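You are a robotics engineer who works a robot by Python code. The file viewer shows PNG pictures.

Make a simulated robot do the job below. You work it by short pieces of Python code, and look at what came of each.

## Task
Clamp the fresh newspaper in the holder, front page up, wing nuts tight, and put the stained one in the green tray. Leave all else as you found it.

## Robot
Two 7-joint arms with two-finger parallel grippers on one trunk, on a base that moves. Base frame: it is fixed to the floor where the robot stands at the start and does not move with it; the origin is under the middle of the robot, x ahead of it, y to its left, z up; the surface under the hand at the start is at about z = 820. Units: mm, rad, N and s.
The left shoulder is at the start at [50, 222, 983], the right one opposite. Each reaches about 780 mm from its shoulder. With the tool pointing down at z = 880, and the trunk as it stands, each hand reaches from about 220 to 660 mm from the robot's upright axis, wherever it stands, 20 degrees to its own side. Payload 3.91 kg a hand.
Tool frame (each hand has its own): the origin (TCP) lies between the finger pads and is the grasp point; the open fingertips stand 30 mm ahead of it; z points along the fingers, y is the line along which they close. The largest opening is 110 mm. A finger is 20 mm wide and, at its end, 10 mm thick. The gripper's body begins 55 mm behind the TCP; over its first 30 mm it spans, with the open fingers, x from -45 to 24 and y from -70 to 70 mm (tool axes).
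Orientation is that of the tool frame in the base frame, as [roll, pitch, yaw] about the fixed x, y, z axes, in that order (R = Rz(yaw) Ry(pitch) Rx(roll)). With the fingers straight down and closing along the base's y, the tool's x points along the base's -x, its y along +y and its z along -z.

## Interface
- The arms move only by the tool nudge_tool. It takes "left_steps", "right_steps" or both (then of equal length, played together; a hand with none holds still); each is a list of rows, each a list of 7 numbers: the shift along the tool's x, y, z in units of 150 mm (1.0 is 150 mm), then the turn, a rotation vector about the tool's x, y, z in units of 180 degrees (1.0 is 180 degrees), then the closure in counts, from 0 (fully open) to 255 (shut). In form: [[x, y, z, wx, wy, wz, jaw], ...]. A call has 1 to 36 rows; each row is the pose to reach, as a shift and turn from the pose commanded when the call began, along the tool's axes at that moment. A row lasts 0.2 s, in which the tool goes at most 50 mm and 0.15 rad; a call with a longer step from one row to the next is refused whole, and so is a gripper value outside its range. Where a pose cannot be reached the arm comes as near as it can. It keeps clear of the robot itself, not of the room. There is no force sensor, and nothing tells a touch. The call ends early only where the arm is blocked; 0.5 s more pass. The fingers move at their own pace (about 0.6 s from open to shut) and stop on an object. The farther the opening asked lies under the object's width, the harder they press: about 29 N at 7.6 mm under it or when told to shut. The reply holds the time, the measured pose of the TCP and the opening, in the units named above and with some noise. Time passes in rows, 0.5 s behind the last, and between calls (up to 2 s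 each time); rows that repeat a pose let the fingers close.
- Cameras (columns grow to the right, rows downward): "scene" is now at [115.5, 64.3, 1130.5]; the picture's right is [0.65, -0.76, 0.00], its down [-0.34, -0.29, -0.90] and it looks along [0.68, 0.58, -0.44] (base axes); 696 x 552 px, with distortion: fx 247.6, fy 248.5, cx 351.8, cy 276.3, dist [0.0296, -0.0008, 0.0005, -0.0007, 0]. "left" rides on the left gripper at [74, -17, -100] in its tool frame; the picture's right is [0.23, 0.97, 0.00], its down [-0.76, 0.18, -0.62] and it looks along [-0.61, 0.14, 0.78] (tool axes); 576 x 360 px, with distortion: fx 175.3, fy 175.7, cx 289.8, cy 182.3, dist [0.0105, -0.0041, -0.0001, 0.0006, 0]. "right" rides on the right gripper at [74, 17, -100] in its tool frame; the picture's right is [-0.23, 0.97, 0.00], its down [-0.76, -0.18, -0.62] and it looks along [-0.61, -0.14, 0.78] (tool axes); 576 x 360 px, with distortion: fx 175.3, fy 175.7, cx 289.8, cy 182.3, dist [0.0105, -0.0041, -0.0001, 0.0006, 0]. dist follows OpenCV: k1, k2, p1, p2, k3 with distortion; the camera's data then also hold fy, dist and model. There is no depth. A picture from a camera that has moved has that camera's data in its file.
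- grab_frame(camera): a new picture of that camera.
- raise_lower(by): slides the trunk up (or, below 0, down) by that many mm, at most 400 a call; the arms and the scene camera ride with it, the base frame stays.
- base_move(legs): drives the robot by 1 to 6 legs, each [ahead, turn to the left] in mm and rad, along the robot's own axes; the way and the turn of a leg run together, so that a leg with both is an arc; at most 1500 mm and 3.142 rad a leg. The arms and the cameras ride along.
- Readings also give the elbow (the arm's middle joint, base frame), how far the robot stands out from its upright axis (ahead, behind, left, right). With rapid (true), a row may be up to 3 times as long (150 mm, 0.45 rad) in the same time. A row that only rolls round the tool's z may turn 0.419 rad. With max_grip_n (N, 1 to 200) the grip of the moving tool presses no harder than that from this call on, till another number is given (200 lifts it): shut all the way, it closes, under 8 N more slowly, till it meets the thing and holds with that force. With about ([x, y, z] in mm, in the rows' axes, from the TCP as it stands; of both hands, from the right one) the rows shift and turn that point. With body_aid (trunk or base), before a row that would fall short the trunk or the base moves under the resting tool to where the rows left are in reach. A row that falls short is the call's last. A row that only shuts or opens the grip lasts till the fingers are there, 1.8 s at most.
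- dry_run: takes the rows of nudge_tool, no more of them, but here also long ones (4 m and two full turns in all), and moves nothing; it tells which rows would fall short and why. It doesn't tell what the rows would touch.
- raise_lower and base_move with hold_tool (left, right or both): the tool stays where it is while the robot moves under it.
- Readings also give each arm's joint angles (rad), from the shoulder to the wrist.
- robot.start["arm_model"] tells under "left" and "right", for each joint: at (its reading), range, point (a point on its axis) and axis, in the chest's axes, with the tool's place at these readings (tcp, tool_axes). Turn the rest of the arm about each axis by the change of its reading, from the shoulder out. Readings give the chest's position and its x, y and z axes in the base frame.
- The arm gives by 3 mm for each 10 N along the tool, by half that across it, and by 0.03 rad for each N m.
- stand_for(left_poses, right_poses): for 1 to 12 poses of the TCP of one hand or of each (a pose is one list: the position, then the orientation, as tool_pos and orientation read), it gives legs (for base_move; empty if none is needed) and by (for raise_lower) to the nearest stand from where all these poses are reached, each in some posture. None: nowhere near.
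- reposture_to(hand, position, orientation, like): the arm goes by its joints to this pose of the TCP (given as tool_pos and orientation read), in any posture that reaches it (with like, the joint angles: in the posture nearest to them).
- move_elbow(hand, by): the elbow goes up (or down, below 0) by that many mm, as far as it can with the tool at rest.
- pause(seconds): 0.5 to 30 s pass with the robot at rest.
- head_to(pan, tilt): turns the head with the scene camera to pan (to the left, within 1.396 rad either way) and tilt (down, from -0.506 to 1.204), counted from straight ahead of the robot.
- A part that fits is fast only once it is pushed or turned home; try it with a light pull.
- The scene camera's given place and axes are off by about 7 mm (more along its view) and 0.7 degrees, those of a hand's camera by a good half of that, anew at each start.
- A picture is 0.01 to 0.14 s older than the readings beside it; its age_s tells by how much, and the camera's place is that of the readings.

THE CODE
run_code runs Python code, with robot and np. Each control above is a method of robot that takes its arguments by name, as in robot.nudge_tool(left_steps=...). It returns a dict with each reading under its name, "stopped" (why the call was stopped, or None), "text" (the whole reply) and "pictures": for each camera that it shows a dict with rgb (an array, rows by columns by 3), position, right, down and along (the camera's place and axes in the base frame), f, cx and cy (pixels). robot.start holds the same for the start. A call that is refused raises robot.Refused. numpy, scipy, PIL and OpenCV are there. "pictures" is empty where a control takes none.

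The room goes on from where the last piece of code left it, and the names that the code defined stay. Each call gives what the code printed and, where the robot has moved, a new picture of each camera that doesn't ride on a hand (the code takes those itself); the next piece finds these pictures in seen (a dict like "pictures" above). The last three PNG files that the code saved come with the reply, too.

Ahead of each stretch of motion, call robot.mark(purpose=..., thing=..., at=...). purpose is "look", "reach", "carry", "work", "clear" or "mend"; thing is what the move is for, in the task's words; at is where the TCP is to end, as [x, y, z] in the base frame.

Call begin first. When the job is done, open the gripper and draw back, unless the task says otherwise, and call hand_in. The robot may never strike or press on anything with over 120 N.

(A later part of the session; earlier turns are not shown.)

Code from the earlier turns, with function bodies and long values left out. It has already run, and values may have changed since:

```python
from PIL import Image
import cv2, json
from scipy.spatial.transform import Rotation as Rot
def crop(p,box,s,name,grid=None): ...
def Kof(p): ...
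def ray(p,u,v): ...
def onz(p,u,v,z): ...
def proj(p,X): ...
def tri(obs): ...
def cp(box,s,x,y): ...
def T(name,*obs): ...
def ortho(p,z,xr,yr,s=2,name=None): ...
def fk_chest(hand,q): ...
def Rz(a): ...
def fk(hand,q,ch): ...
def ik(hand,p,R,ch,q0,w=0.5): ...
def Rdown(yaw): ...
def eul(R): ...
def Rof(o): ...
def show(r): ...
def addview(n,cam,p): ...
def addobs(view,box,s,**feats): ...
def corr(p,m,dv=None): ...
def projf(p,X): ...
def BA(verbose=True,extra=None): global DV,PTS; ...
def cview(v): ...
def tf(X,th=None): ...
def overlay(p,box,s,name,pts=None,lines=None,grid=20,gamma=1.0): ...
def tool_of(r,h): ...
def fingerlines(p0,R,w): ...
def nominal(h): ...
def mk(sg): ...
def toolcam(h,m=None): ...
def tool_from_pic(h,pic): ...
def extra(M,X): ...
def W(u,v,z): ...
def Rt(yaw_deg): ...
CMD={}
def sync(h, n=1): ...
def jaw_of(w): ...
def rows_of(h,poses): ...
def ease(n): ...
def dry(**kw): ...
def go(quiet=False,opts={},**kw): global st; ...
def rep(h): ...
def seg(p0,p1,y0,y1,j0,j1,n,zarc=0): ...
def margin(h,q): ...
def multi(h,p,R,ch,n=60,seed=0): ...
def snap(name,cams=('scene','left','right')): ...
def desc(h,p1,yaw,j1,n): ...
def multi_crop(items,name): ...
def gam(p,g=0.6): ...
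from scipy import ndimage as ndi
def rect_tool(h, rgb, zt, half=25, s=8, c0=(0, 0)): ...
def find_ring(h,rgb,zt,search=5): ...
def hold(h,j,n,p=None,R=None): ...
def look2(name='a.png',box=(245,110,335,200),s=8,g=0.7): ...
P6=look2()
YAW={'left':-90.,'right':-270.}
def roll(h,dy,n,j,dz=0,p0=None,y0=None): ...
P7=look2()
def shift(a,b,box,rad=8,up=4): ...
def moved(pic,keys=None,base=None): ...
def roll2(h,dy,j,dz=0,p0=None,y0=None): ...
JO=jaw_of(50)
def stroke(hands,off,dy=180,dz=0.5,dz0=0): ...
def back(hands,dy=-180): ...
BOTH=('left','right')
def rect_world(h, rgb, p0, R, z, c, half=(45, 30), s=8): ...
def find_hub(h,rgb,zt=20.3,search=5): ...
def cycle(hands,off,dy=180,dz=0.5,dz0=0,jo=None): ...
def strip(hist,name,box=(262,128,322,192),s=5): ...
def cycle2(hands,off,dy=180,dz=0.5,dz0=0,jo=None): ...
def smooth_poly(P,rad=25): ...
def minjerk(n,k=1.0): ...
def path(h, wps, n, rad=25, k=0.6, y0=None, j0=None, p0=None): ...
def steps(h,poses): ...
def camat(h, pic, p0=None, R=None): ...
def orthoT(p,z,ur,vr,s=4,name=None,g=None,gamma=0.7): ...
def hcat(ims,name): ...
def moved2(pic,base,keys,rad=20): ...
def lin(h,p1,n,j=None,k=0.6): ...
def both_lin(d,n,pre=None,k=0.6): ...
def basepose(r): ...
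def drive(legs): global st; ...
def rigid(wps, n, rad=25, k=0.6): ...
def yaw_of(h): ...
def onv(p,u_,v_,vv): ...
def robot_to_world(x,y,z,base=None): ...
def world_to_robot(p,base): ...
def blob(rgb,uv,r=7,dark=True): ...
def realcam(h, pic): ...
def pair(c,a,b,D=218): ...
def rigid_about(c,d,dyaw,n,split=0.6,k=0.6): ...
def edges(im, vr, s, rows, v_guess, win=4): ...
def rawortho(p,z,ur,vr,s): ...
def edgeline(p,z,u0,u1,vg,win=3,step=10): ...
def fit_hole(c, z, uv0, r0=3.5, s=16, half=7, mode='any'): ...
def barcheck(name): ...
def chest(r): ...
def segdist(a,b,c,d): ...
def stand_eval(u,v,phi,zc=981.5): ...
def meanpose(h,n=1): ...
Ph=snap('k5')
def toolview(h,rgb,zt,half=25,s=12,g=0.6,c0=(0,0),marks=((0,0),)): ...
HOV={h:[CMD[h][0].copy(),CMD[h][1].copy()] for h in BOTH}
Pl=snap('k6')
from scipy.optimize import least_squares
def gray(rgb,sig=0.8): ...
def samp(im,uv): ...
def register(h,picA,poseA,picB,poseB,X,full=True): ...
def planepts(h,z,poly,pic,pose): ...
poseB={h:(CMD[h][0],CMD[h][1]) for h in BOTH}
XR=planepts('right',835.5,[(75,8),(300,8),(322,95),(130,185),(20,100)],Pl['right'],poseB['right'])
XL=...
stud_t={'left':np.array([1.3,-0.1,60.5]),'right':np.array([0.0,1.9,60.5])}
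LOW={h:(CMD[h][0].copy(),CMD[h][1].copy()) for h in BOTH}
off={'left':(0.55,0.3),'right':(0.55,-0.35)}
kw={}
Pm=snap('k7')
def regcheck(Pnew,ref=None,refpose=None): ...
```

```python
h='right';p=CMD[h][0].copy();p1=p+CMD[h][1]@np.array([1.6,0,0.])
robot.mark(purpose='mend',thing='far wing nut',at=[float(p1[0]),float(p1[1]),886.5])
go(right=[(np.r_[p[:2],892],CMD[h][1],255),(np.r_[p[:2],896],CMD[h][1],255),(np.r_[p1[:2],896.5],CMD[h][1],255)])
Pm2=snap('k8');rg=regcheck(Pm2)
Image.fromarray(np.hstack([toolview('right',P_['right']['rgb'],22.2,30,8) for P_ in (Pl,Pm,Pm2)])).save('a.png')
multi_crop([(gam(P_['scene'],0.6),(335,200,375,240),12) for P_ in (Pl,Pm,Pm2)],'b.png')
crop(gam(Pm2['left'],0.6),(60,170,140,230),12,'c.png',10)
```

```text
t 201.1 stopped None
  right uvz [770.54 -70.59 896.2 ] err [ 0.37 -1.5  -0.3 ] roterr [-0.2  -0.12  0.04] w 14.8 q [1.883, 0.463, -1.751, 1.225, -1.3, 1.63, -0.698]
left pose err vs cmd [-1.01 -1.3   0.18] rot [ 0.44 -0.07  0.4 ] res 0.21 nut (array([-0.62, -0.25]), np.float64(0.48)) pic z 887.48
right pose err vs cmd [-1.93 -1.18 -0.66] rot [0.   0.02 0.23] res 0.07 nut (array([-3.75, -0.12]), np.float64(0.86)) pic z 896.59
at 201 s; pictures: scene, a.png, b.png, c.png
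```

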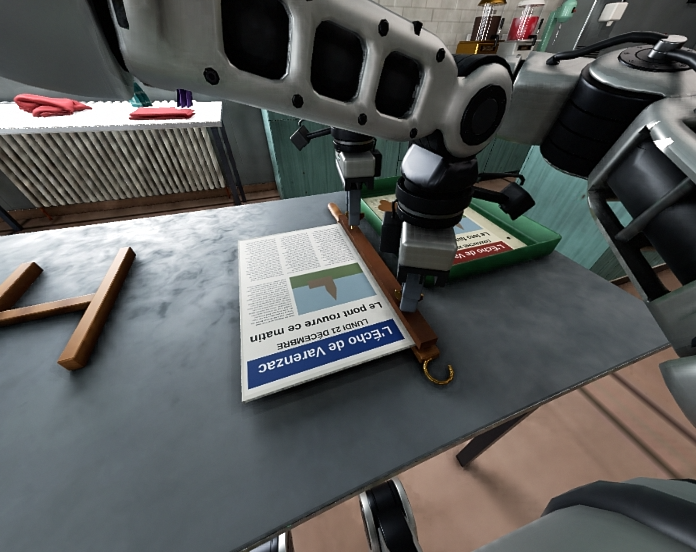

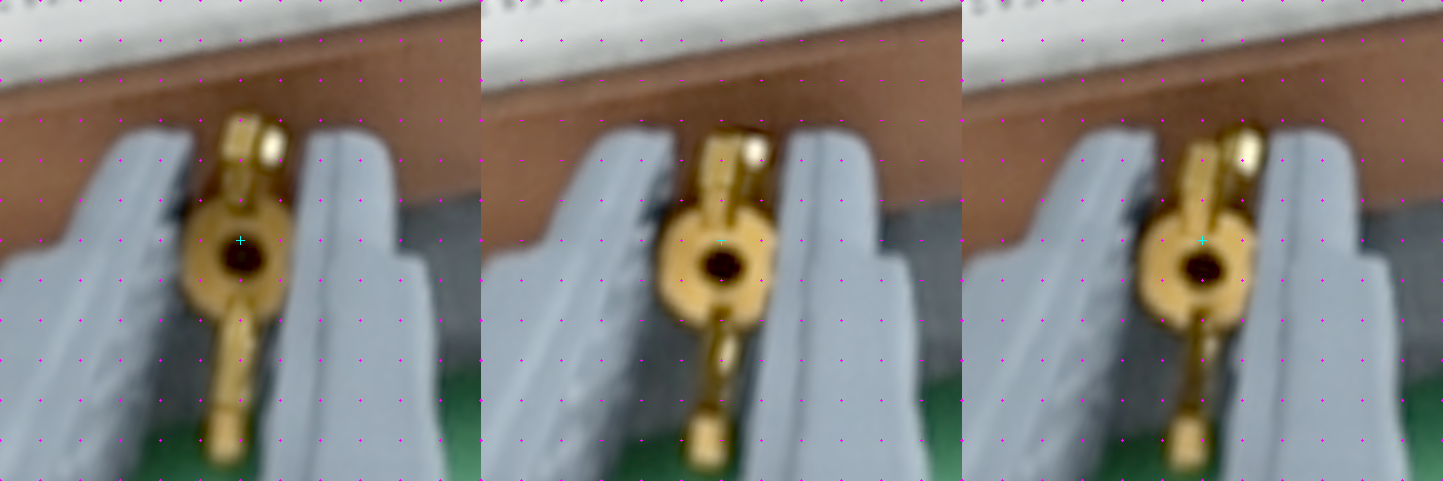

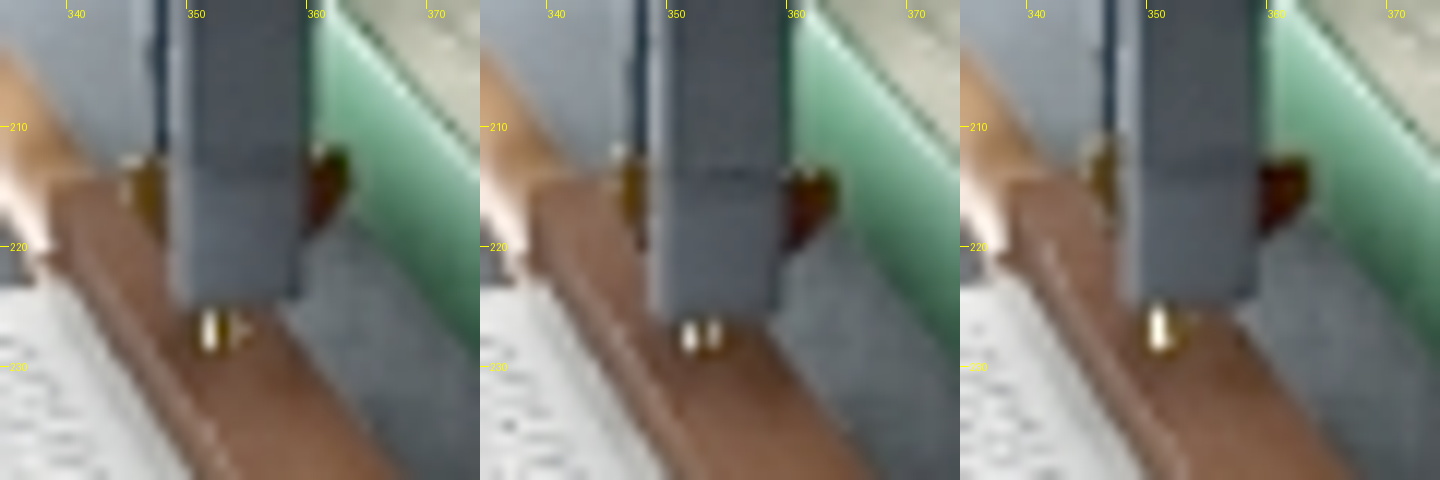

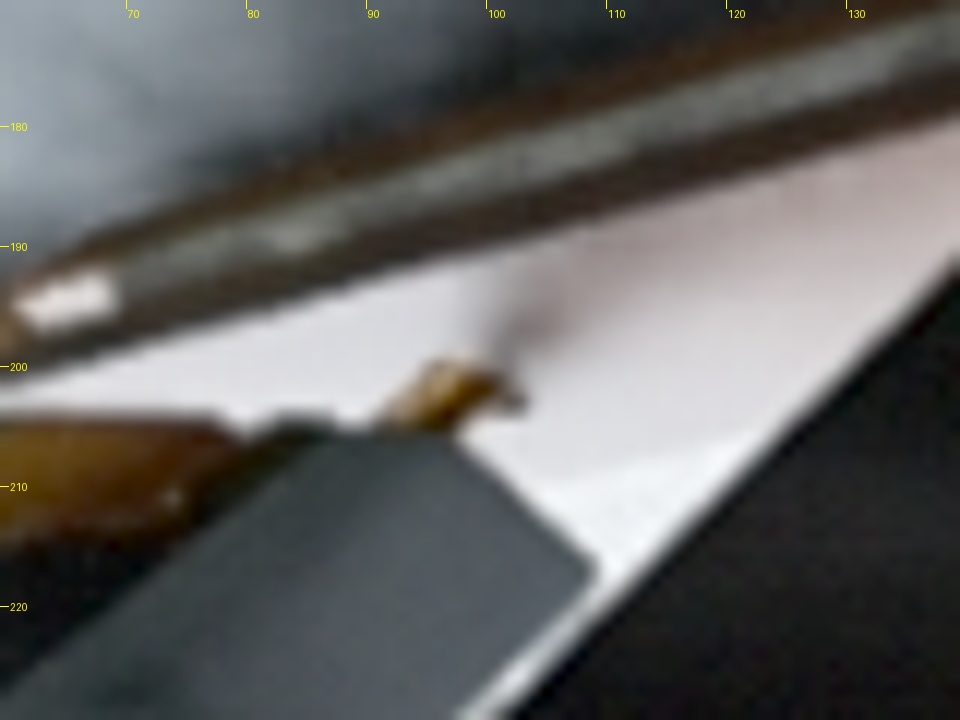

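```python
h='right';p0,R0=CMD[h][0].copy(),CMD[h][1].copy()
POSE8=(p0,R0)
b=np.array([-1.3,-0.1,31.9]);S8=p0+R0@np.array([0.1,2.0,31.9]);B8=p0+R0@b
poses=[]
for t in (0.25,0.7,1.0):
    R=R0@Rot.from_rotvec([0,-np.radians(10)*t,0]).as_matrix();B_=B8+(S8-B8)*t
    poses.append((B_-R@b,R,255))
print(steps(h,poses),tf(S8),tf(poses[-1][0]))
d=dry(right=poses+[(poses[-1][0]-[0,0,10],poses[-1][1],255)])
if 'every row' in d['text']:
    go(right=poses)
    Pm3=snap('k9')
    X=planepts('right',835.5,[(75,8),(300,8),(322,80),(130,170),(20,100)],Pm2['right'],POSE8)
    p,R,x,e=register(h,Pm2[h],POSE8,Pm3[h],(CMD[h][0],CMD[h][1]),X,True)
    print('err',tf(x[:3]),np.degrees(x[3:]/200),e,'stud - nut bottom (old tool axes)',R0.T@(S8-(p+R@b)))
    Image.fromarray(np.hstack([toolview('right',P_['right']['rgb'],22.2,30,8) for P_ in (Pl,Pm2,Pm3)])).save('a.png')
    multi_crop([(gam(P_['scene'],0.6),(335,200,375,240),12) for P_ in (Pl,Pm2,Pm3)],'b.png')
```

```text
(np.float64(3.3), 0.079) [772.15 -69.34 864.6 ] [773.44 -62.64 895.79]
every row is in reach
t 202.2 stopped None
  right uvz [772.44 -62.71 896.8 ] err [-1.   -0.07  1.01] roterr [-0.34 -0.15  0.08] w 14.8 q [1.899, 0.333, -1.812, 1.129, -1.354, 1.726, -0.695]
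err [0.43 1.1  0.19] [-0.07  0.05 -0.06] 0.18795623292078356 stud - nut bottom (old tool axes) [-1.12 -0.2   0.2 ]
at 202 s; pictures: scene, a.png, b.png
```

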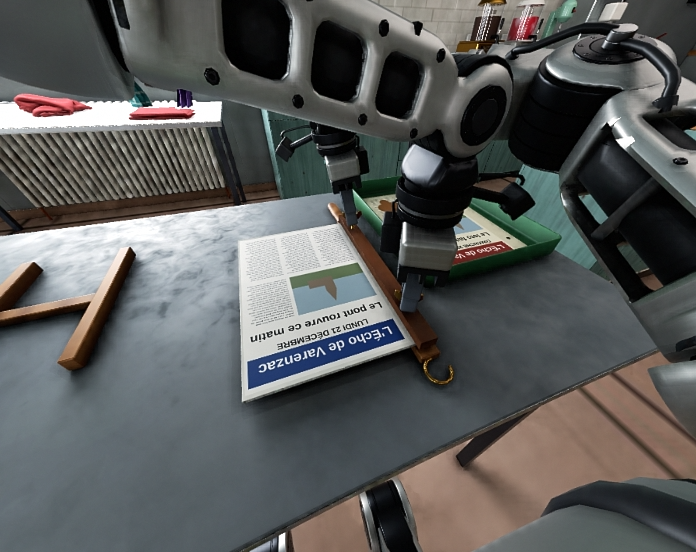

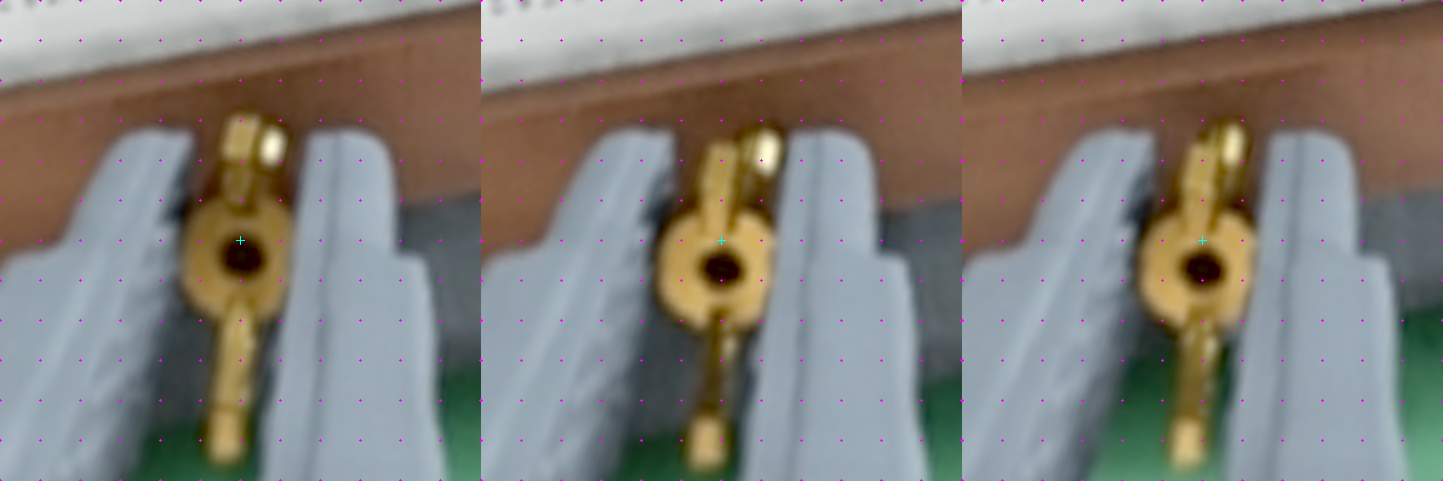

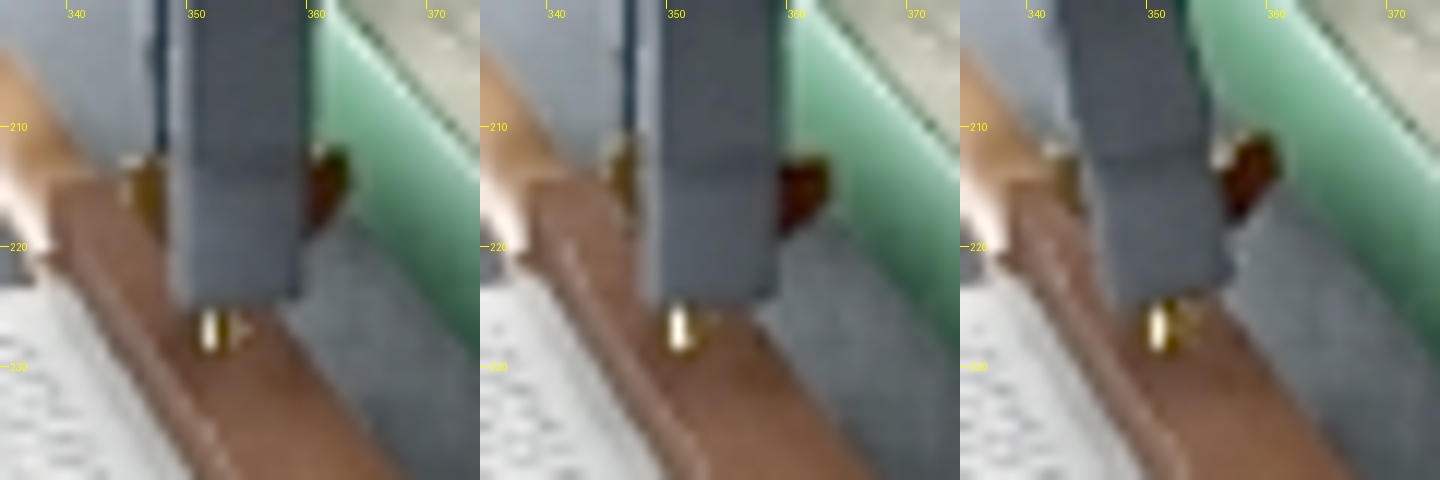

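```python
h='right';p=CMD[h][0]+R0@np.array([-1.1,-0.2,0.]);R=CMD[h][1]
go(right=[(p-[0,0,dz],R,255) for dz in (0.8,2.2,3.8,5.5,7)])
Pm4=snap('k10')
p,R,x,e=register(h,Pm2[h],POSE8,Pm4[h],(CMD[h][0],CMD[h][1]),X,True)
print('err',tf(x[:3]),np.degrees(x[3:]/200),e,'stud - nut bottom (old tool axes)',R0.T@(S8-(p+R@b)))
Image.fromarray(np.hstack([toolview('right',P_['right']['rgb'],22.2,30,8) for P_ in (Pl,Pm3,Pm4)])).save('a.png')
multi_crop([(gam(P_['scene'],0.6),(335,200,375,240),12) for P_ in (Pl,Pm3,Pm4)],'b.png')
```

```text
t 203.4 stopped None
  right uvz [773.16 -65.2  887.5 ] err [ 0.11 -1.52 -1.29] roterr [-0.21 -0.05  0.06] w 14.8 q [1.888, 0.344, -1.813, 1.147, -1.36, 1.714, -0.686]
err [0.06 0.96 1.  ] [-0.01  0.06 -0.02] 0.3265355226654084 stud - nut bottom (old tool axes) [ 0.15  0.34 -6.  ]
at 203 s; pictures: scene, a.png, b.png
```

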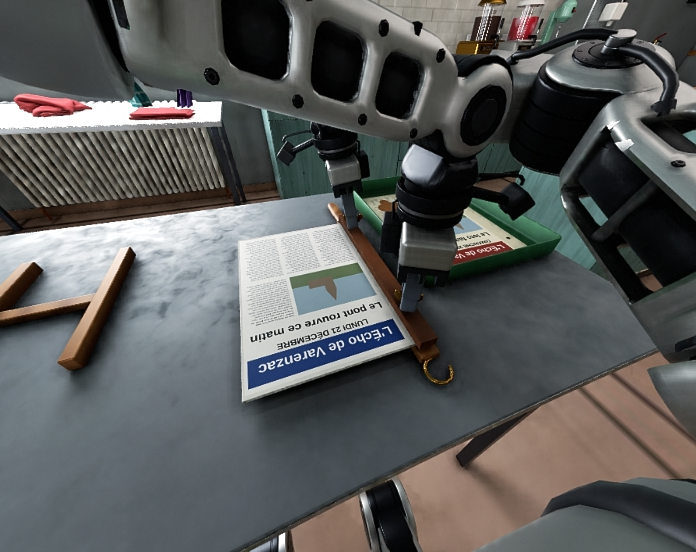

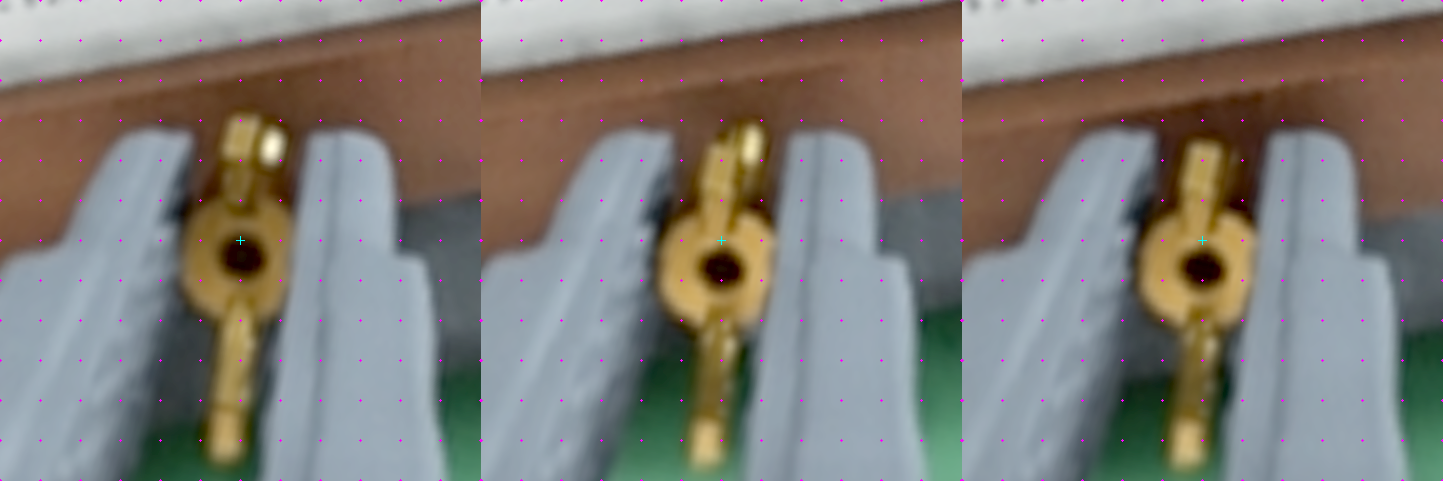

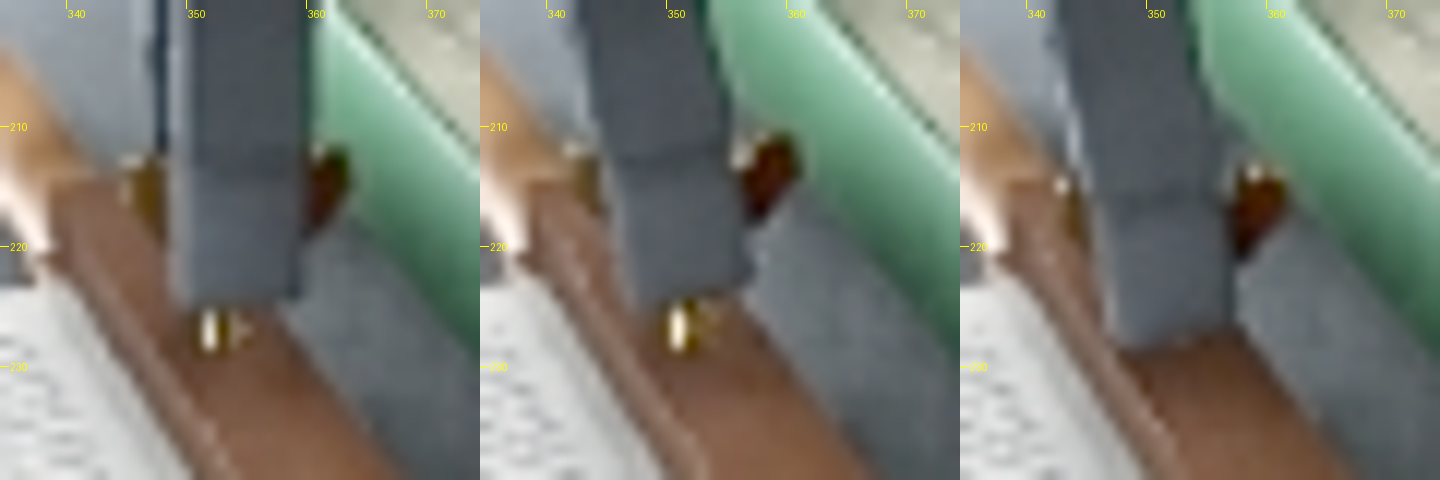

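```python
h='right';p,R=CMD[h][0].copy(),CMD[h][1].copy()
pe=np.r_[S8[:2],886.3];J30=jaw_of(32)
poses=[(p-[0,0,1.2],R,255),(p-[0,0,2.2],R,255),(p-[0,0,2.2],R,J30)]
for t in (0.3,0.75,1.0):
    poses.append(((p-[0,0,2.2])*(1-t)+pe*t,R0@Rot.from_rotvec([0,-np.radians(10)*(1-t),0]).as_matrix(),J30))
print(steps(h,poses))
go(right=poses)
Pm5=snap('k11')
for zt in (20.3,21.4,22.2): print(zt,find_hub(h,Pm5[h]['rgb'],zt),find_ring(h,Pm5[h]['rgb'],zt))
print(tf(tool_from_pic(h,Pm5[h])[0]),tf(tool_from_pic('left',Pm5['left'])[0]),tf(CMD['left'][0]),tf(CMD['right'][0]))
hcat([toolview(h,Pm5[h]['rgb'],21.4,30,10) for h in BOTH],'a.png')
multi_crop([(gam(Pm5['scene'],0.6),(385,275,435,325),12),(gam(Pm5['scene'],0.6),(330,200,380,250),12)],'b.png')
```

```text
(np.float64(2.6), 0.079)
t 205.1 stopped None
  right uvz [772.34 -69.73 886.5 ] err [ 0.19 -0.39  0.2 ] roterr [-0.26 -0.16  0.04] w 31.9 q [1.861, 0.459, -1.751, 1.222, -1.316, 1.616, -0.7]
20.3 (array([-2.25,  0.12]), np.float64(0.099)) (array([-1.38,  0.38]), np.float64(0.86))
21.4 (array([-2.88,  0.  ]), np.float64(0.096)) (array([-2.12,  0.12]), np.float64(0.87))
22.2 (array([-3.38, -0.12]), np.float64(0.095)) (array([-2.62,  0.12]), np.float64(0.88))
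[771.38 -68.3  886.22] [550.68 -73.45 887.5 ] [549.93 -74.26 887.3 ] [772.15 -69.34 886.3 ]
at 205 s; pictures: scene, a.png, b.png
```

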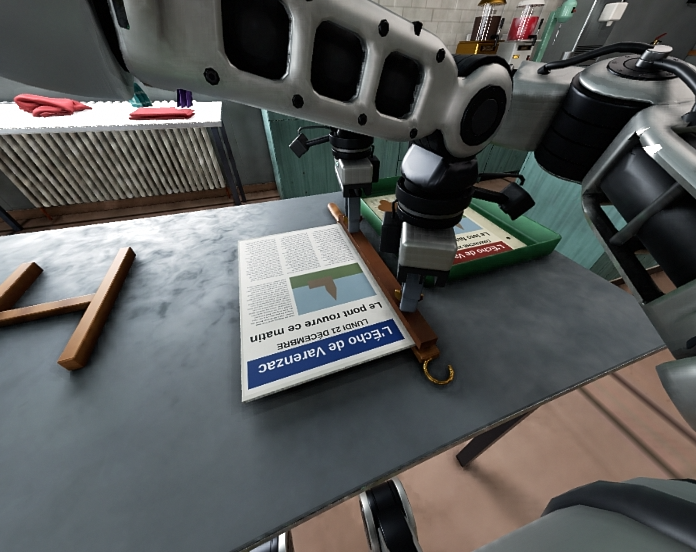

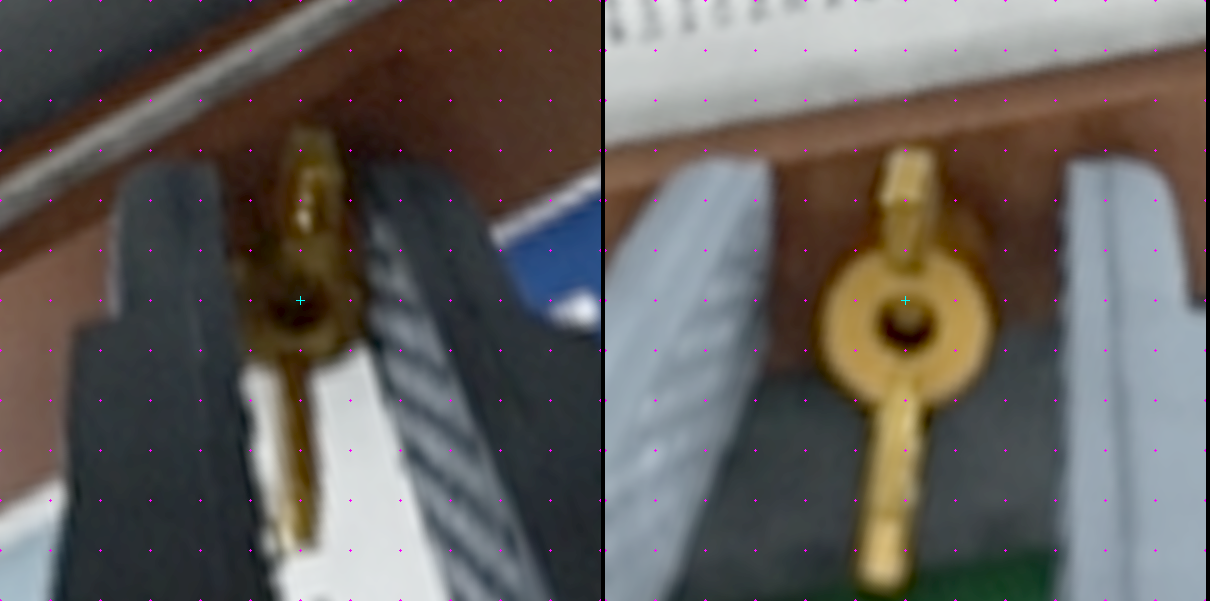

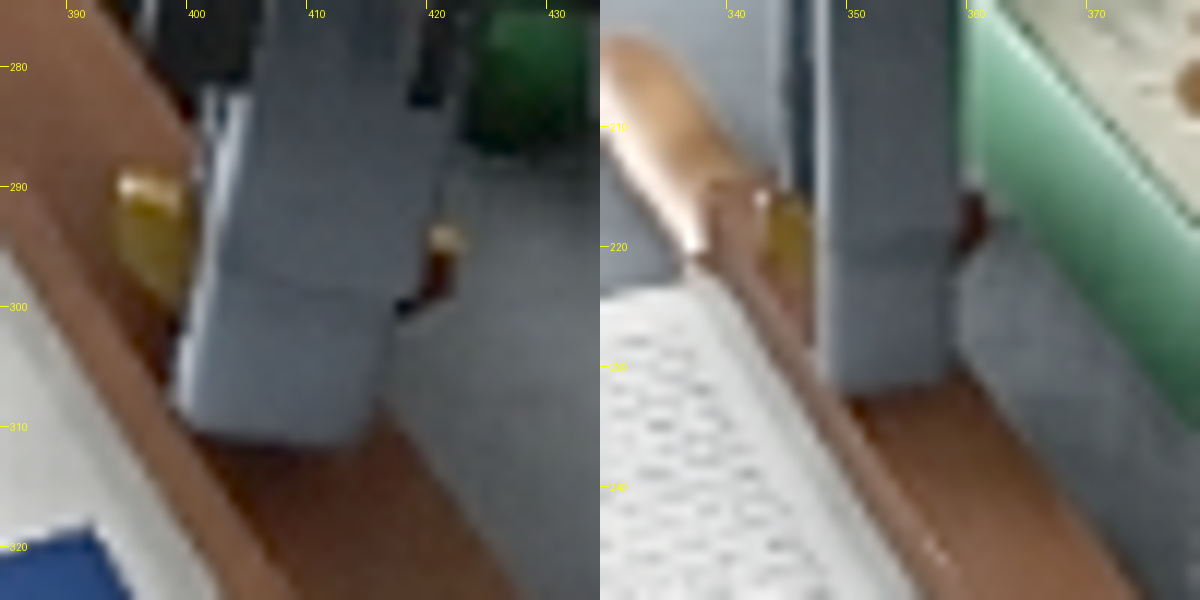

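```python
YAW['left']=60;YAW['right']=-100
TURN={'left':0,'right':0};HIST2=[]
def tight(hands,off={},dz=-0.5,dz0={},held=(),dy=-180,wind=True):
    kw={}
    for h in hands:
        o=off.get(h,(0,0));p=CMD[h][0]+CMD[h][1]@np.array([o[0],o[1],0.])+np.array([0,0,dz0.get(h,0)]);p1=p+np.array([0,0,dz])
        kw[h]=hold(h,255 if h in held else jaw_of(28),1,p)+hold(h,255,1,p)+roll2(h,dy,255,dz,p0=p)+[(p1,Rt(YAW[h]+dy),255),(p1,Rt(YAW[h]+dy),JO)]
    r=go(quiet=True,**kw)
    for h in hands: TURN[h]+=dy;YAW[h]+=dy
    oa={h:robot.grab_frame(camera=h)['pictures'][h] for h in BOTH}
    if r['stopped'] or not wind: return None,r,oa
    r=go(quiet=True,**{h:roll2(h,-dy,JO) for h in hands})
    for h in hands: YAW[h]-=dy
    o={h:robot.grab_frame(camera=h)['pictures'][h] for h in BOTH}
    HIST2.append((dict(TURN),o,{h:CMD[h][0].copy() for h in BOTH},oa))
    res={}
    for h in hands:
        a=find_hub(h,oa[h]['rgb']);b=find_hub(h,o[h]['rgb'])
        bias=(a[0]+b[0])/2;e=(b[0]-a[0])/2
        zt=(20.3+100)*74/(74-bias[0])-100
        print(' ',h,TURN[h],'A',a,'B',b,'ecc',e,'bias',bias,'hub top z',round(CMD[h][0][2]-zt,2),'cmd',tf(CMD[h][0]),'meas z',r[h+'_tool_pos'][2],tool_from_pic(h,o[h])[0][2].round(1))
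        res[h]=e
    return res,r,oa
robot.mark(purpose='work',thing='wing nuts',at=[float(x) for x in W(550,-74,882)])
d=dry(**{h:roll2(h,-180,255,-1.3) for h in BOTH})
if 'every row' in d['text']:
    ecc,r,oa=tight(BOTH,{'right':(-1.3,0.0)},dz=-1.3,held=('left',))
    o=HIST2[-1][1]
    Image.fromarray(np.vstack([np.hstack([toolview(h,P_[h]['rgb'],20.3,30,8) for h in BOTH]) for P_ in (oa,o)])).save('a.png')
```

```text
every row is in reach
  left -180 A (array([1.75, 0.5 ]), np.float64(0.054)) B (array([ 1.62, -1.  ]), np.float64(0.091)) ecc [-0.06 -0.75] bias [ 1.69 -0.25] hub top z 862.89 cmd [549.93 -74.26 886.  ] meas z 886.5 887.4
  right -180 A (array([-0.62, -0.12]), np.float64(0.11)) B (array([ 0.38, -0.75]), np.float64(0.093)) ecc [ 0.5  -0.31] bias [-0.12 -0.44] hub top z 864.9 cmd [771.93 -70.62 885.  ] meas z 884.1 884.9
at 211 s; pictures: scene, a.png
```

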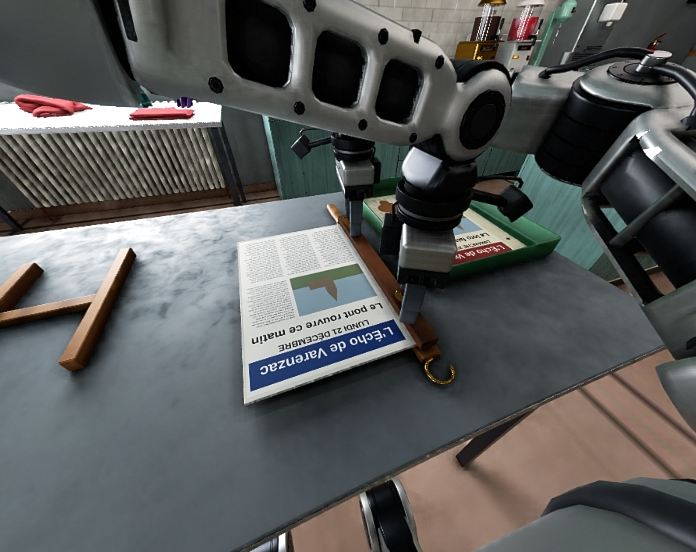

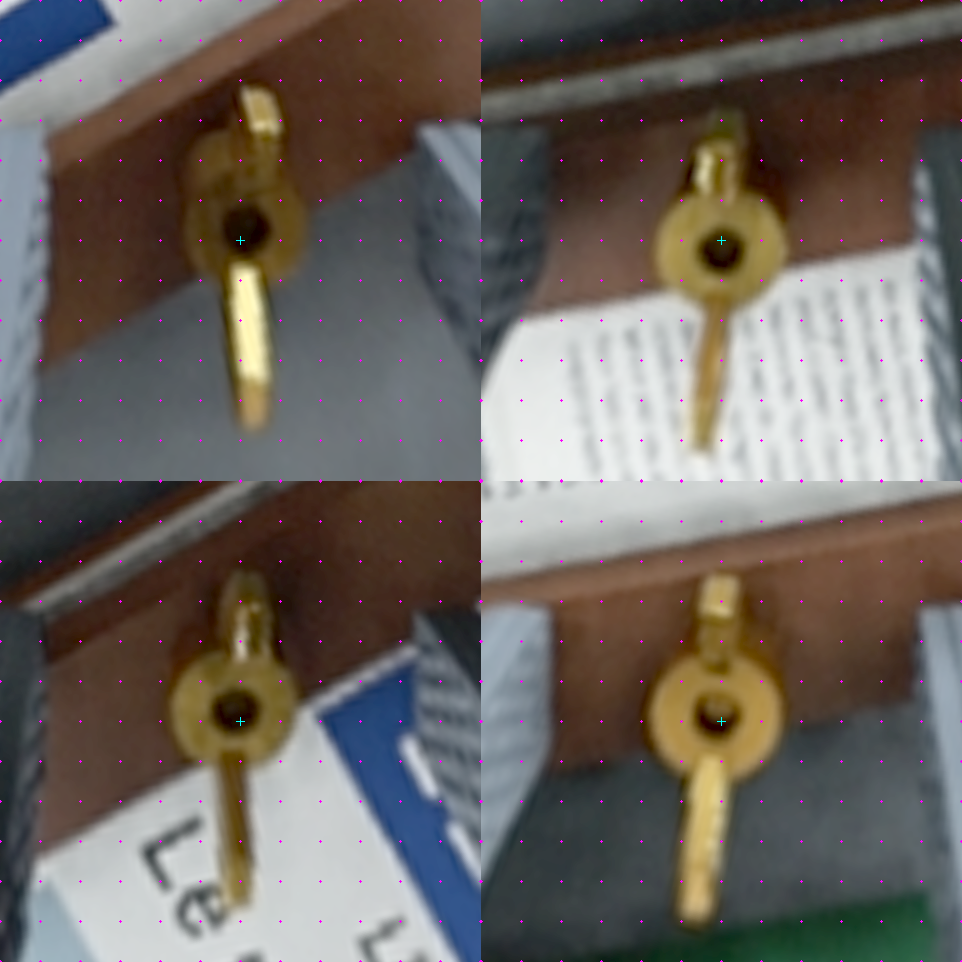

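```python
for i in range(3):
    off={h:0.5*ecc[h]*(np.abs(ecc[h])>0.5) for h in BOTH}
    ecc,r,oa=tight(BOTH,off,dz=-0.5,dz0={'left':-1.0} if i==0 else {})
    if ecc is None: break
def strip2(hist,name,s=5,half=28):
    rows=[]
    for h in BOTH:
        rows.append(np.hstack([toolview(h,x[1][h]['rgb'],20.3,half,s) for x in hist]))
    Image.fromarray(np.vstack(rows)).save(name)
strip2(HIST2[-4:],'a.png',6)
```

```text
left -360 A (array([0.62, 0.  ]), np.float64(0.064)) B (array([-0.25, -0.5 ]), np.float64(0.094)) ecc [-0.44 -0.25] bias [ 0.19 -0.25] hub top z 863.89 cmd [550.25 -74.44 884.5 ] meas z 885.0 884.9
  right -360 A (array([1.5, 0. ]), np.float64(0.112)) B (array([-1.38,  0.  ]), np.float64(0.09)) ecc [-1.44  0.  ] bias [0.06 0.  ] hub top z 864.1 cmd [771.93 -70.62 884.5 ] meas z 884.3 884.2
  left -540 A (array([ 0.62, -0.25]), np.float64(0.064)) B (array([-0.25, -0.75]), np.float64(0.088)) ecc [-0.44 -0.25] bias [ 0.19 -0.5 ] hub top z 863.39 cmd [550.25 -74.44 884.  ] meas z 884.1 884.3
  right -540 A (array([0., 0.]), np.float64(0.11)) B (array([0.25, 0.12]), np.float64(0.091)) ecc [0.12 0.06] bias [0.12 0.06] hub top z 863.5 cmd [771.8  -71.32 884.  ] meas z 883.3 883.6
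  left -720 A (array([1.25, 0.5 ]), np.float64(0.062)) B (array([ 1.  , -1.25]), np.float64(0.094)) ecc [-0.12 -0.88] bias [ 1.12 -0.38] hub top z 861.34 cmd [550.25 -74.44 883.5 ] meas z 884.4 883.8
  right -720 A (array([1.12, 0.25]), np.float64(0.11)) B (array([-1.5 ,  0.12]), np.float64(0.091)) ecc [-1.31 -0.06] bias [-0.19  0.19] hub top z 863.5 cmd [771.8  -71.32 883.5 ] meas z 882.3 882.6
at 228 s; pictures: scene, a.png
```

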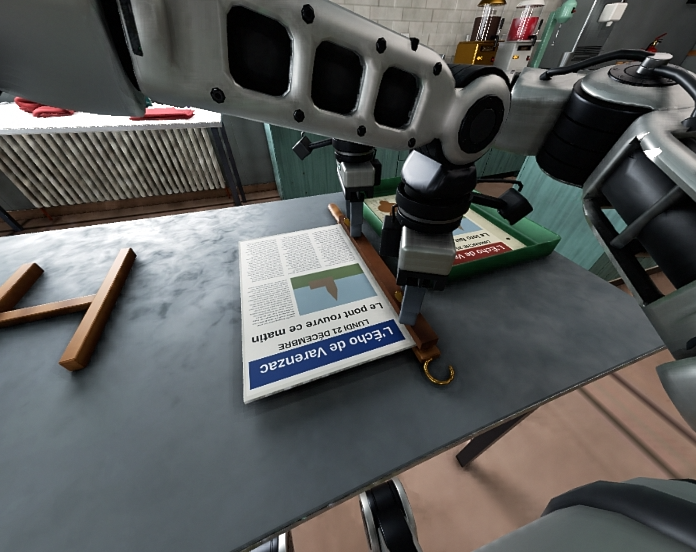

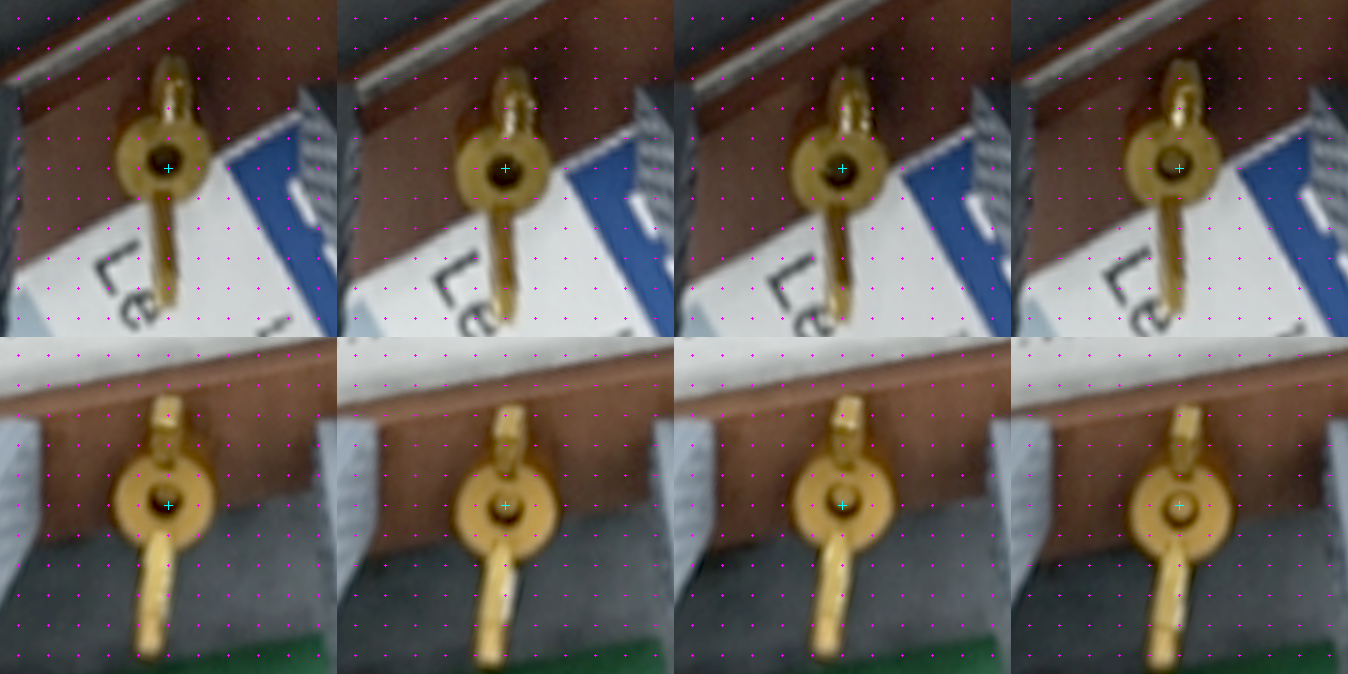

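```python
def wing_ang(h,rgb,c,zt=20.3):
    f=rgb.astype('f4');r_,g_,b_=f[...,0],f[...,1],f[...,2]
    gold=cv2.GaussianBlur(np.clip((g_-b_)/(r_+g_+b_+30),0,0.2)*np.clip((r_+g_)/200,0,1)**0.5,(0,0),0.7)
    rr=np.linspace(9,17,12);hh=np.minimum((rr-5)*1.15,9);A=np.arange(-90,90,1.);sc=[]
    for a in np.radians(A):
        s=0
        for sg,wt in ((-1,1),(1,0.5)):
            for w,k in ((0,2),(-1,1),(1,1),(-4.5,-1),(4.5,-1)):
                X=np.c_[c[0]+sg*rr*np.cos(a)-w*np.sin(a),c[1]+sg*rr*np.sin(a)+w*np.cos(a),zt-hh+1]
                s+=wt*k*samp(gold,projf(toolcam(h),X)).mean()
        sc.append(s)
    return A[int(np.argmax(sc))]
def wings(P_): return {h:wing_ang(h,P_[h]['rgb'],find_hub(h,P_[h]['rgb'])[0]) for h in BOTH}
for x in HIST2: print(x[0],'A',wings(x[3]),'B',wings(x[1]))
for i in range(3):
    off={h:0.4*ecc[h]*(np.abs(ecc[h])>0.7) for h in BOTH}
    w0=wings(HIST2[-1][1])
    ecc,r,oa=tight(BOTH,off,dz=-0.5)
    if ecc is None: break
    w1=wings(HIST2[-1][1]);print('wings',w1)
    if max(abs(w1[h]-w0[h]) for h in BOTH)>8: break
strip2(HIST2[-4:],'a.png',6)
```

```text
{'left': -180, 'right': -180} A {'left': np.float64(2.0), 'right': np.float64(3.0)} B {'left': np.float64(2.0), 'right': np.float64(4.0)}
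{'left': -360, 'right': -360} A {'left': np.float64(3.0), 'right': np.float64(4.0)} B {'left': np.float64(3.0), 'right': np.float64(6.0)}
{'left': -540, 'right': -540} A {'left': np.float64(3.0), 'right': np.float64(4.0)} B {'left': np.float64(3.0), 'right': np.float64(6.0)}
{'left': -720, 'right': -720} A {'left': np.float64(4.0), 'right': np.float64(5.0)} B {'left': np.float64(4.0), 'right': np.float64(6.0)}
  left -900 A (array([ 1.12, -0.25]), np.float64(0.066)) B (array([ 0.25, -0.62]), np.float64(0.089)) ecc [-0.44 -0.19] bias [ 0.69 -0.44] hub top z 861.57 cmd [550.56 -74.62 883.  ] meas z 883.0 882.6
  right -900 A (array([ 0.62, -0.25]), np.float64(0.111)) B (array([0.  , 0.88]), np.float64(0.095)) ecc [-0.31  0.56] bias [0.31 0.31] hub top z 862.19 cmd [771.71 -71.84 883.  ] meas z 882.6 882.9
wings {'left': np.float64(4.0), 'right': np.float64(6.0)}
  left -1080 A (array([ 0.25, -0.12]), np.float64(0.066)) B (array([1.38, 0.12]), np.float64(0.093)) ecc [0.56 0.12] bias [0.81 0.  ] hub top z 860.86 cmd [550.56 -74.62 882.5 ] meas z 883.5 883.3
  right -1080 A (array([0.38, 0.5 ]), np.float64(0.111)) B (array([-1.12,  0.12]), np.float64(0.094)) ecc [-0.75 -0.19] bias [-0.38  0.31] hub top z 862.81 cmd [771.71 -71.84 882.5 ] meas z 880.9 882.2
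wings {'left': np.float64(6.0), 'right': np.float64(7.0)}
  left -1260 A (array([ 1.38, -0.12]), np.float64(0.062)) B (array([-0.5 , -0.75]), np.float64(0.095)) ecc [-0.94 -0.31] bias [ 0.44 -0.44] hub top z 860.98 cmd [550.56 -74.62 882.  ] meas z 881.2 882.3
  right -1260 A (array([ 0.62, -0.25]), np.float64(0.112)) B (array([-0.25,  0.25]), np.float64(0.094)) ecc [-0.44  0.25] bias [0.19 0.  ] hub top z 861.39 cmd [771.66 -72.14 882.  ] meas z 882.2 881.9
wings {'left': np.float64(6.0), 'right': np.float64(9.0)}
at 245 s; pictures: scene, a.png
```

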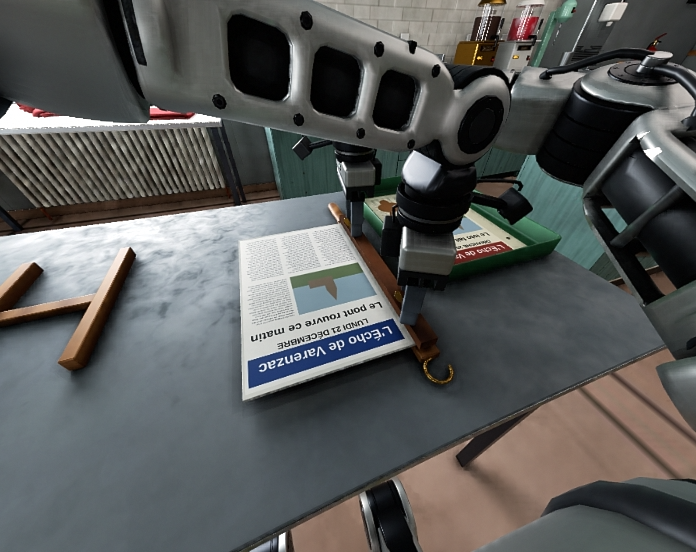

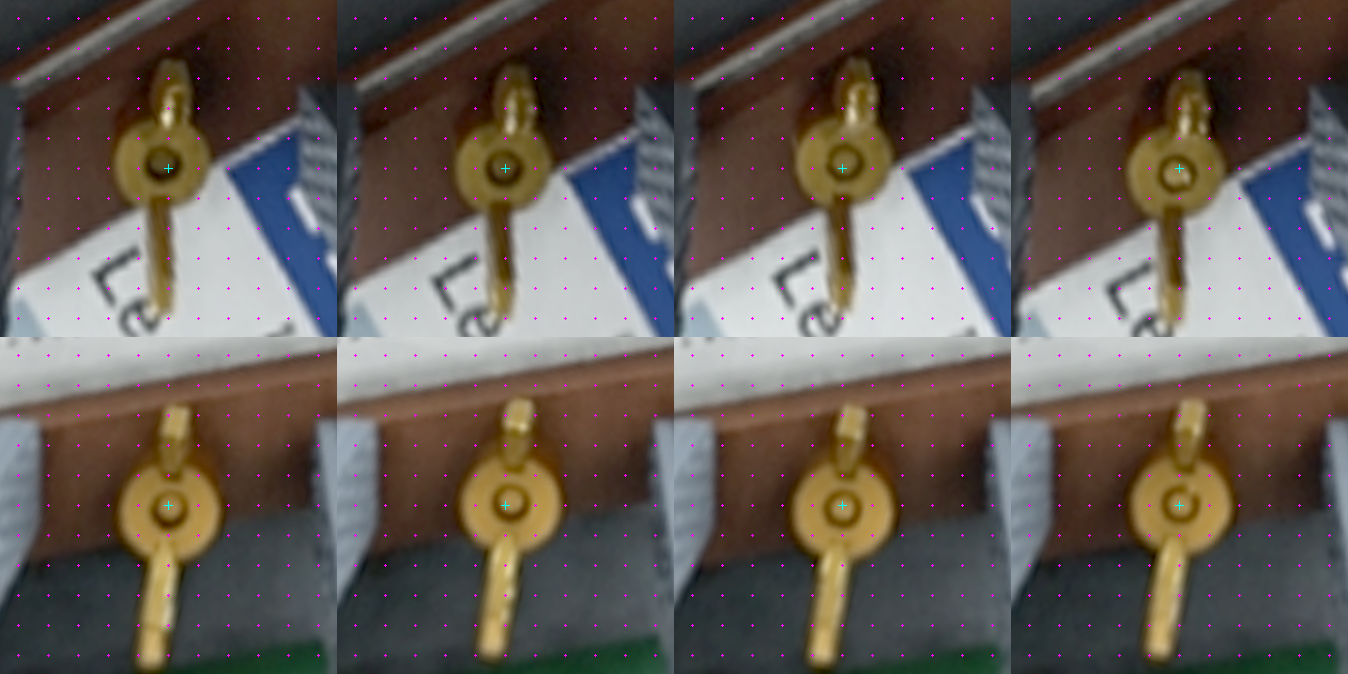

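```python
off={h:0.4*ecc[h]*(np.abs(ecc[h])>0.7) for h in BOTH}
_,r,oa=tight(BOTH,off,dz=-0.4,wind=False)
print(wings(oa),{h:find_hub(h,oa[h]['rgb']) for h in BOTH});[rep(h) for h in BOTH]
ref=[P_ for P_ in (P6,P7) if all(h in P_ for h in BOTH)]
print([ (tf(tool_from_pic(h,P_[h])[0])) for P_ in ref for h in BOTH])
Image.fromarray(np.vstack([np.hstack([toolview(h,P_[h]['rgb'],20.3,28,8) for P_ in [oa]+ref]) for h in BOTH])).save('a.png')
```

```text
{'left': np.float64(6.0), 'right': np.float64(9.0)} {'left': (array([-0.38,  0.  ]), np.float64(0.074)), 'right': (array([1.88, 0.12]), np.float64(0.108))}
  left uvz [550.98 -72.51 882.5 ] err [0.23 1.79 0.9 ] roterr [-0.32  0.01  0.1 ] w 49.7 q [1.833, -0.284, -1.52, 1.342, 1.82, -1.599, -0.408]
  right uvz [771.25 -73.08 882.1 ] err [-0.41 -0.94  0.5 ] roterr [-0.06 -0.01 -0.04] w 49.7 q [1.984, 0.431, -1.995, 1.227, -1.138, 1.484, 2.396]
[array([551.26, -90.39, 882.44]), array([771.93, -83.71, 881.2 ]), array([552.26, -90.33, 881.23]), array([771.2 , -84.67, 882.5 ])]
at 248 s; pictures: scene, a.png
```

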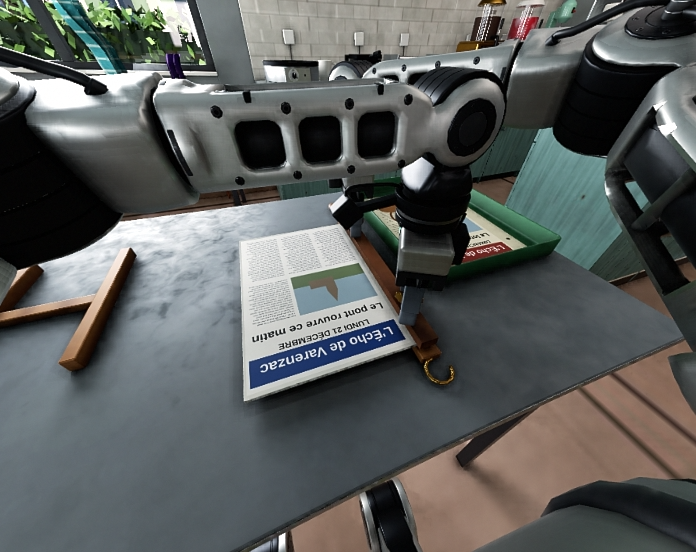

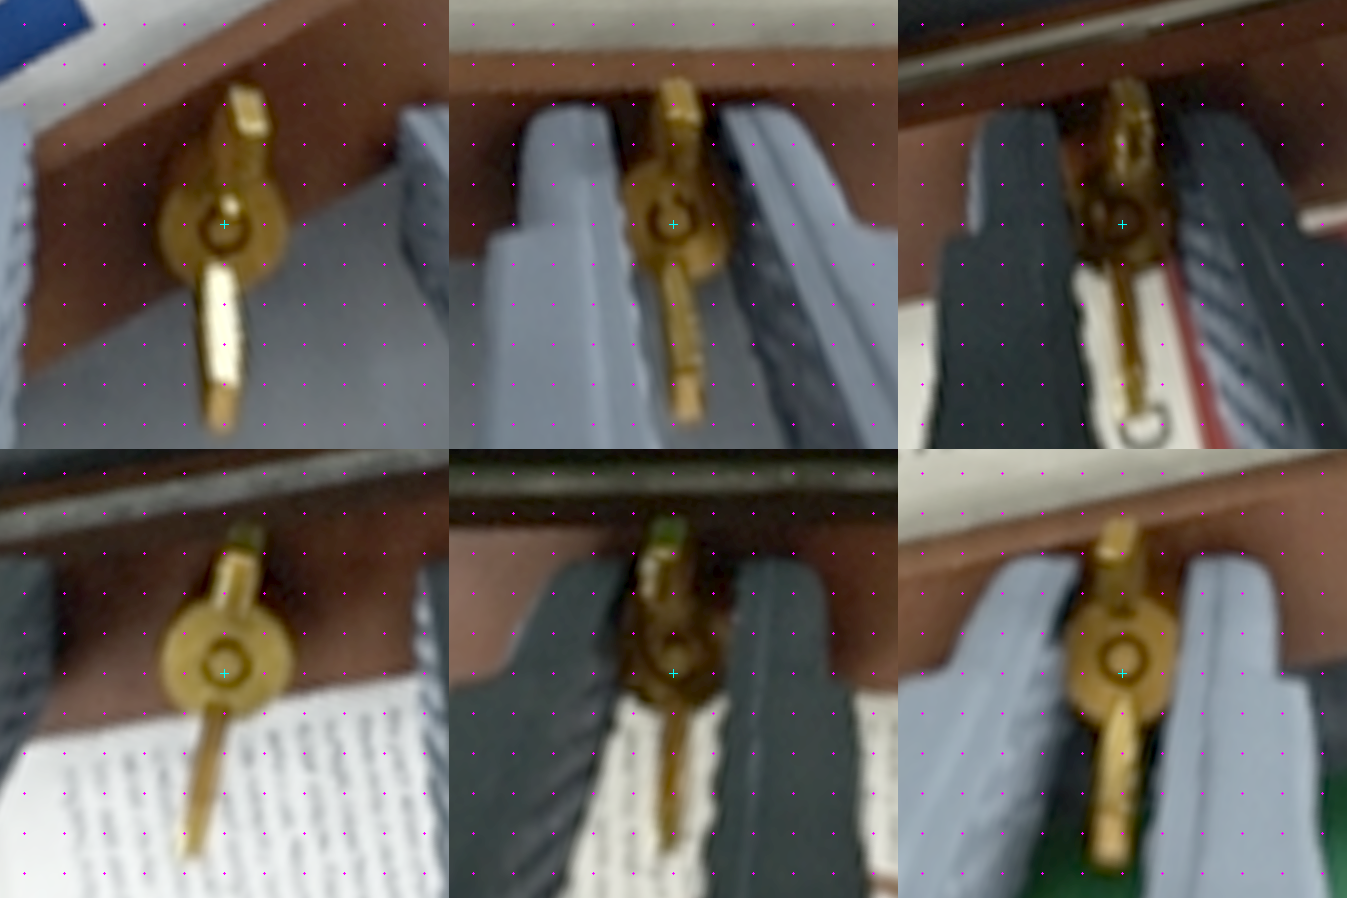

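```python
r=go(quiet=True,**{h:roll2(h,180,JO) for h in BOTH})
for h in BOTH: YAW[h]+=180
o=look2('c.png');HIST2.append((dict(TURN),o,{h:CMD[h][0].copy() for h in BOTH},oa))
ecc={h:(find_hub(h,o[h]['rgb'])[0]-find_hub(h,oa[h]['rgb'])[0])/2 for h in BOTH};print(ecc,wings(o))
def part(dys,close=False,off={},dz=0,n=None):
    kw={};n=n or max(2,int(np.ceil(max(abs(v) for v in dys.values())/20)))
    for h,dy in dys.items():
        o_=off.get(h,(0,0));p=CMD[h][0]+CMD[h][1]@np.array([o_[0],o_[1],0.])
        kw[h]=(hold(h,jaw_of(28),1,p)+hold(h,255,1,p) if close else [])+[(p+[0,0,dz*t],Rt(YAW[h]+dy*t),255) for t in np.arange(1,n+1)/n]
    r=go(**kw)
    for h,dy in dys.items(): YAW[h]+=dy;TURN[h]+=dy
    o={h:robot.grab_frame(camera=h)['pictures'][h] for h in BOTH}
    print(TURN,'wings',{h:wing_ang(h,o[h]['rgb'],(0.3,0)) for h in BOTH})
    hcat([toolview(h,o[h]['rgb'],20.3,30,9) for h in BOTH],'a.png')
    return o
o=part({'left':-120,'right':-120},close=True,off={h:0.4*ecc[h]*(np.abs(ecc[h])>0.7) for h in BOTH},dz=-0.3)
```

```text
{'left': array([-1.25, -2.5 ]), 'right': array([-2.81,  1.31])} {'left': np.float64(-34.0), 'right': np.float64(6.0)}
t 253.6 stopped None
  left uvz [559.83 -70.12 881.8 ] err [7.97 4.24 0.5 ] roterr [-0.35 -0.98  1.01] w 8.1 q [1.922, -0.276, -1.604, 1.337, 1.911, -1.522, 0.618]
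  right uvz [768.58 -74.68 881.6 ] err [-3.4  -1.35  0.3 ] roterr [-0.69  0.93  1.84] w 19.6 q [1.941, 0.452, -1.906, 1.236, -1.204, 1.55, 1.339]
{'left': -1560, 'right': -1560} wings {'left': np.float64(-11.0), 'right': np.float64(-31.0)}
at 254 s; pictures: scene, c.png, a.png
```

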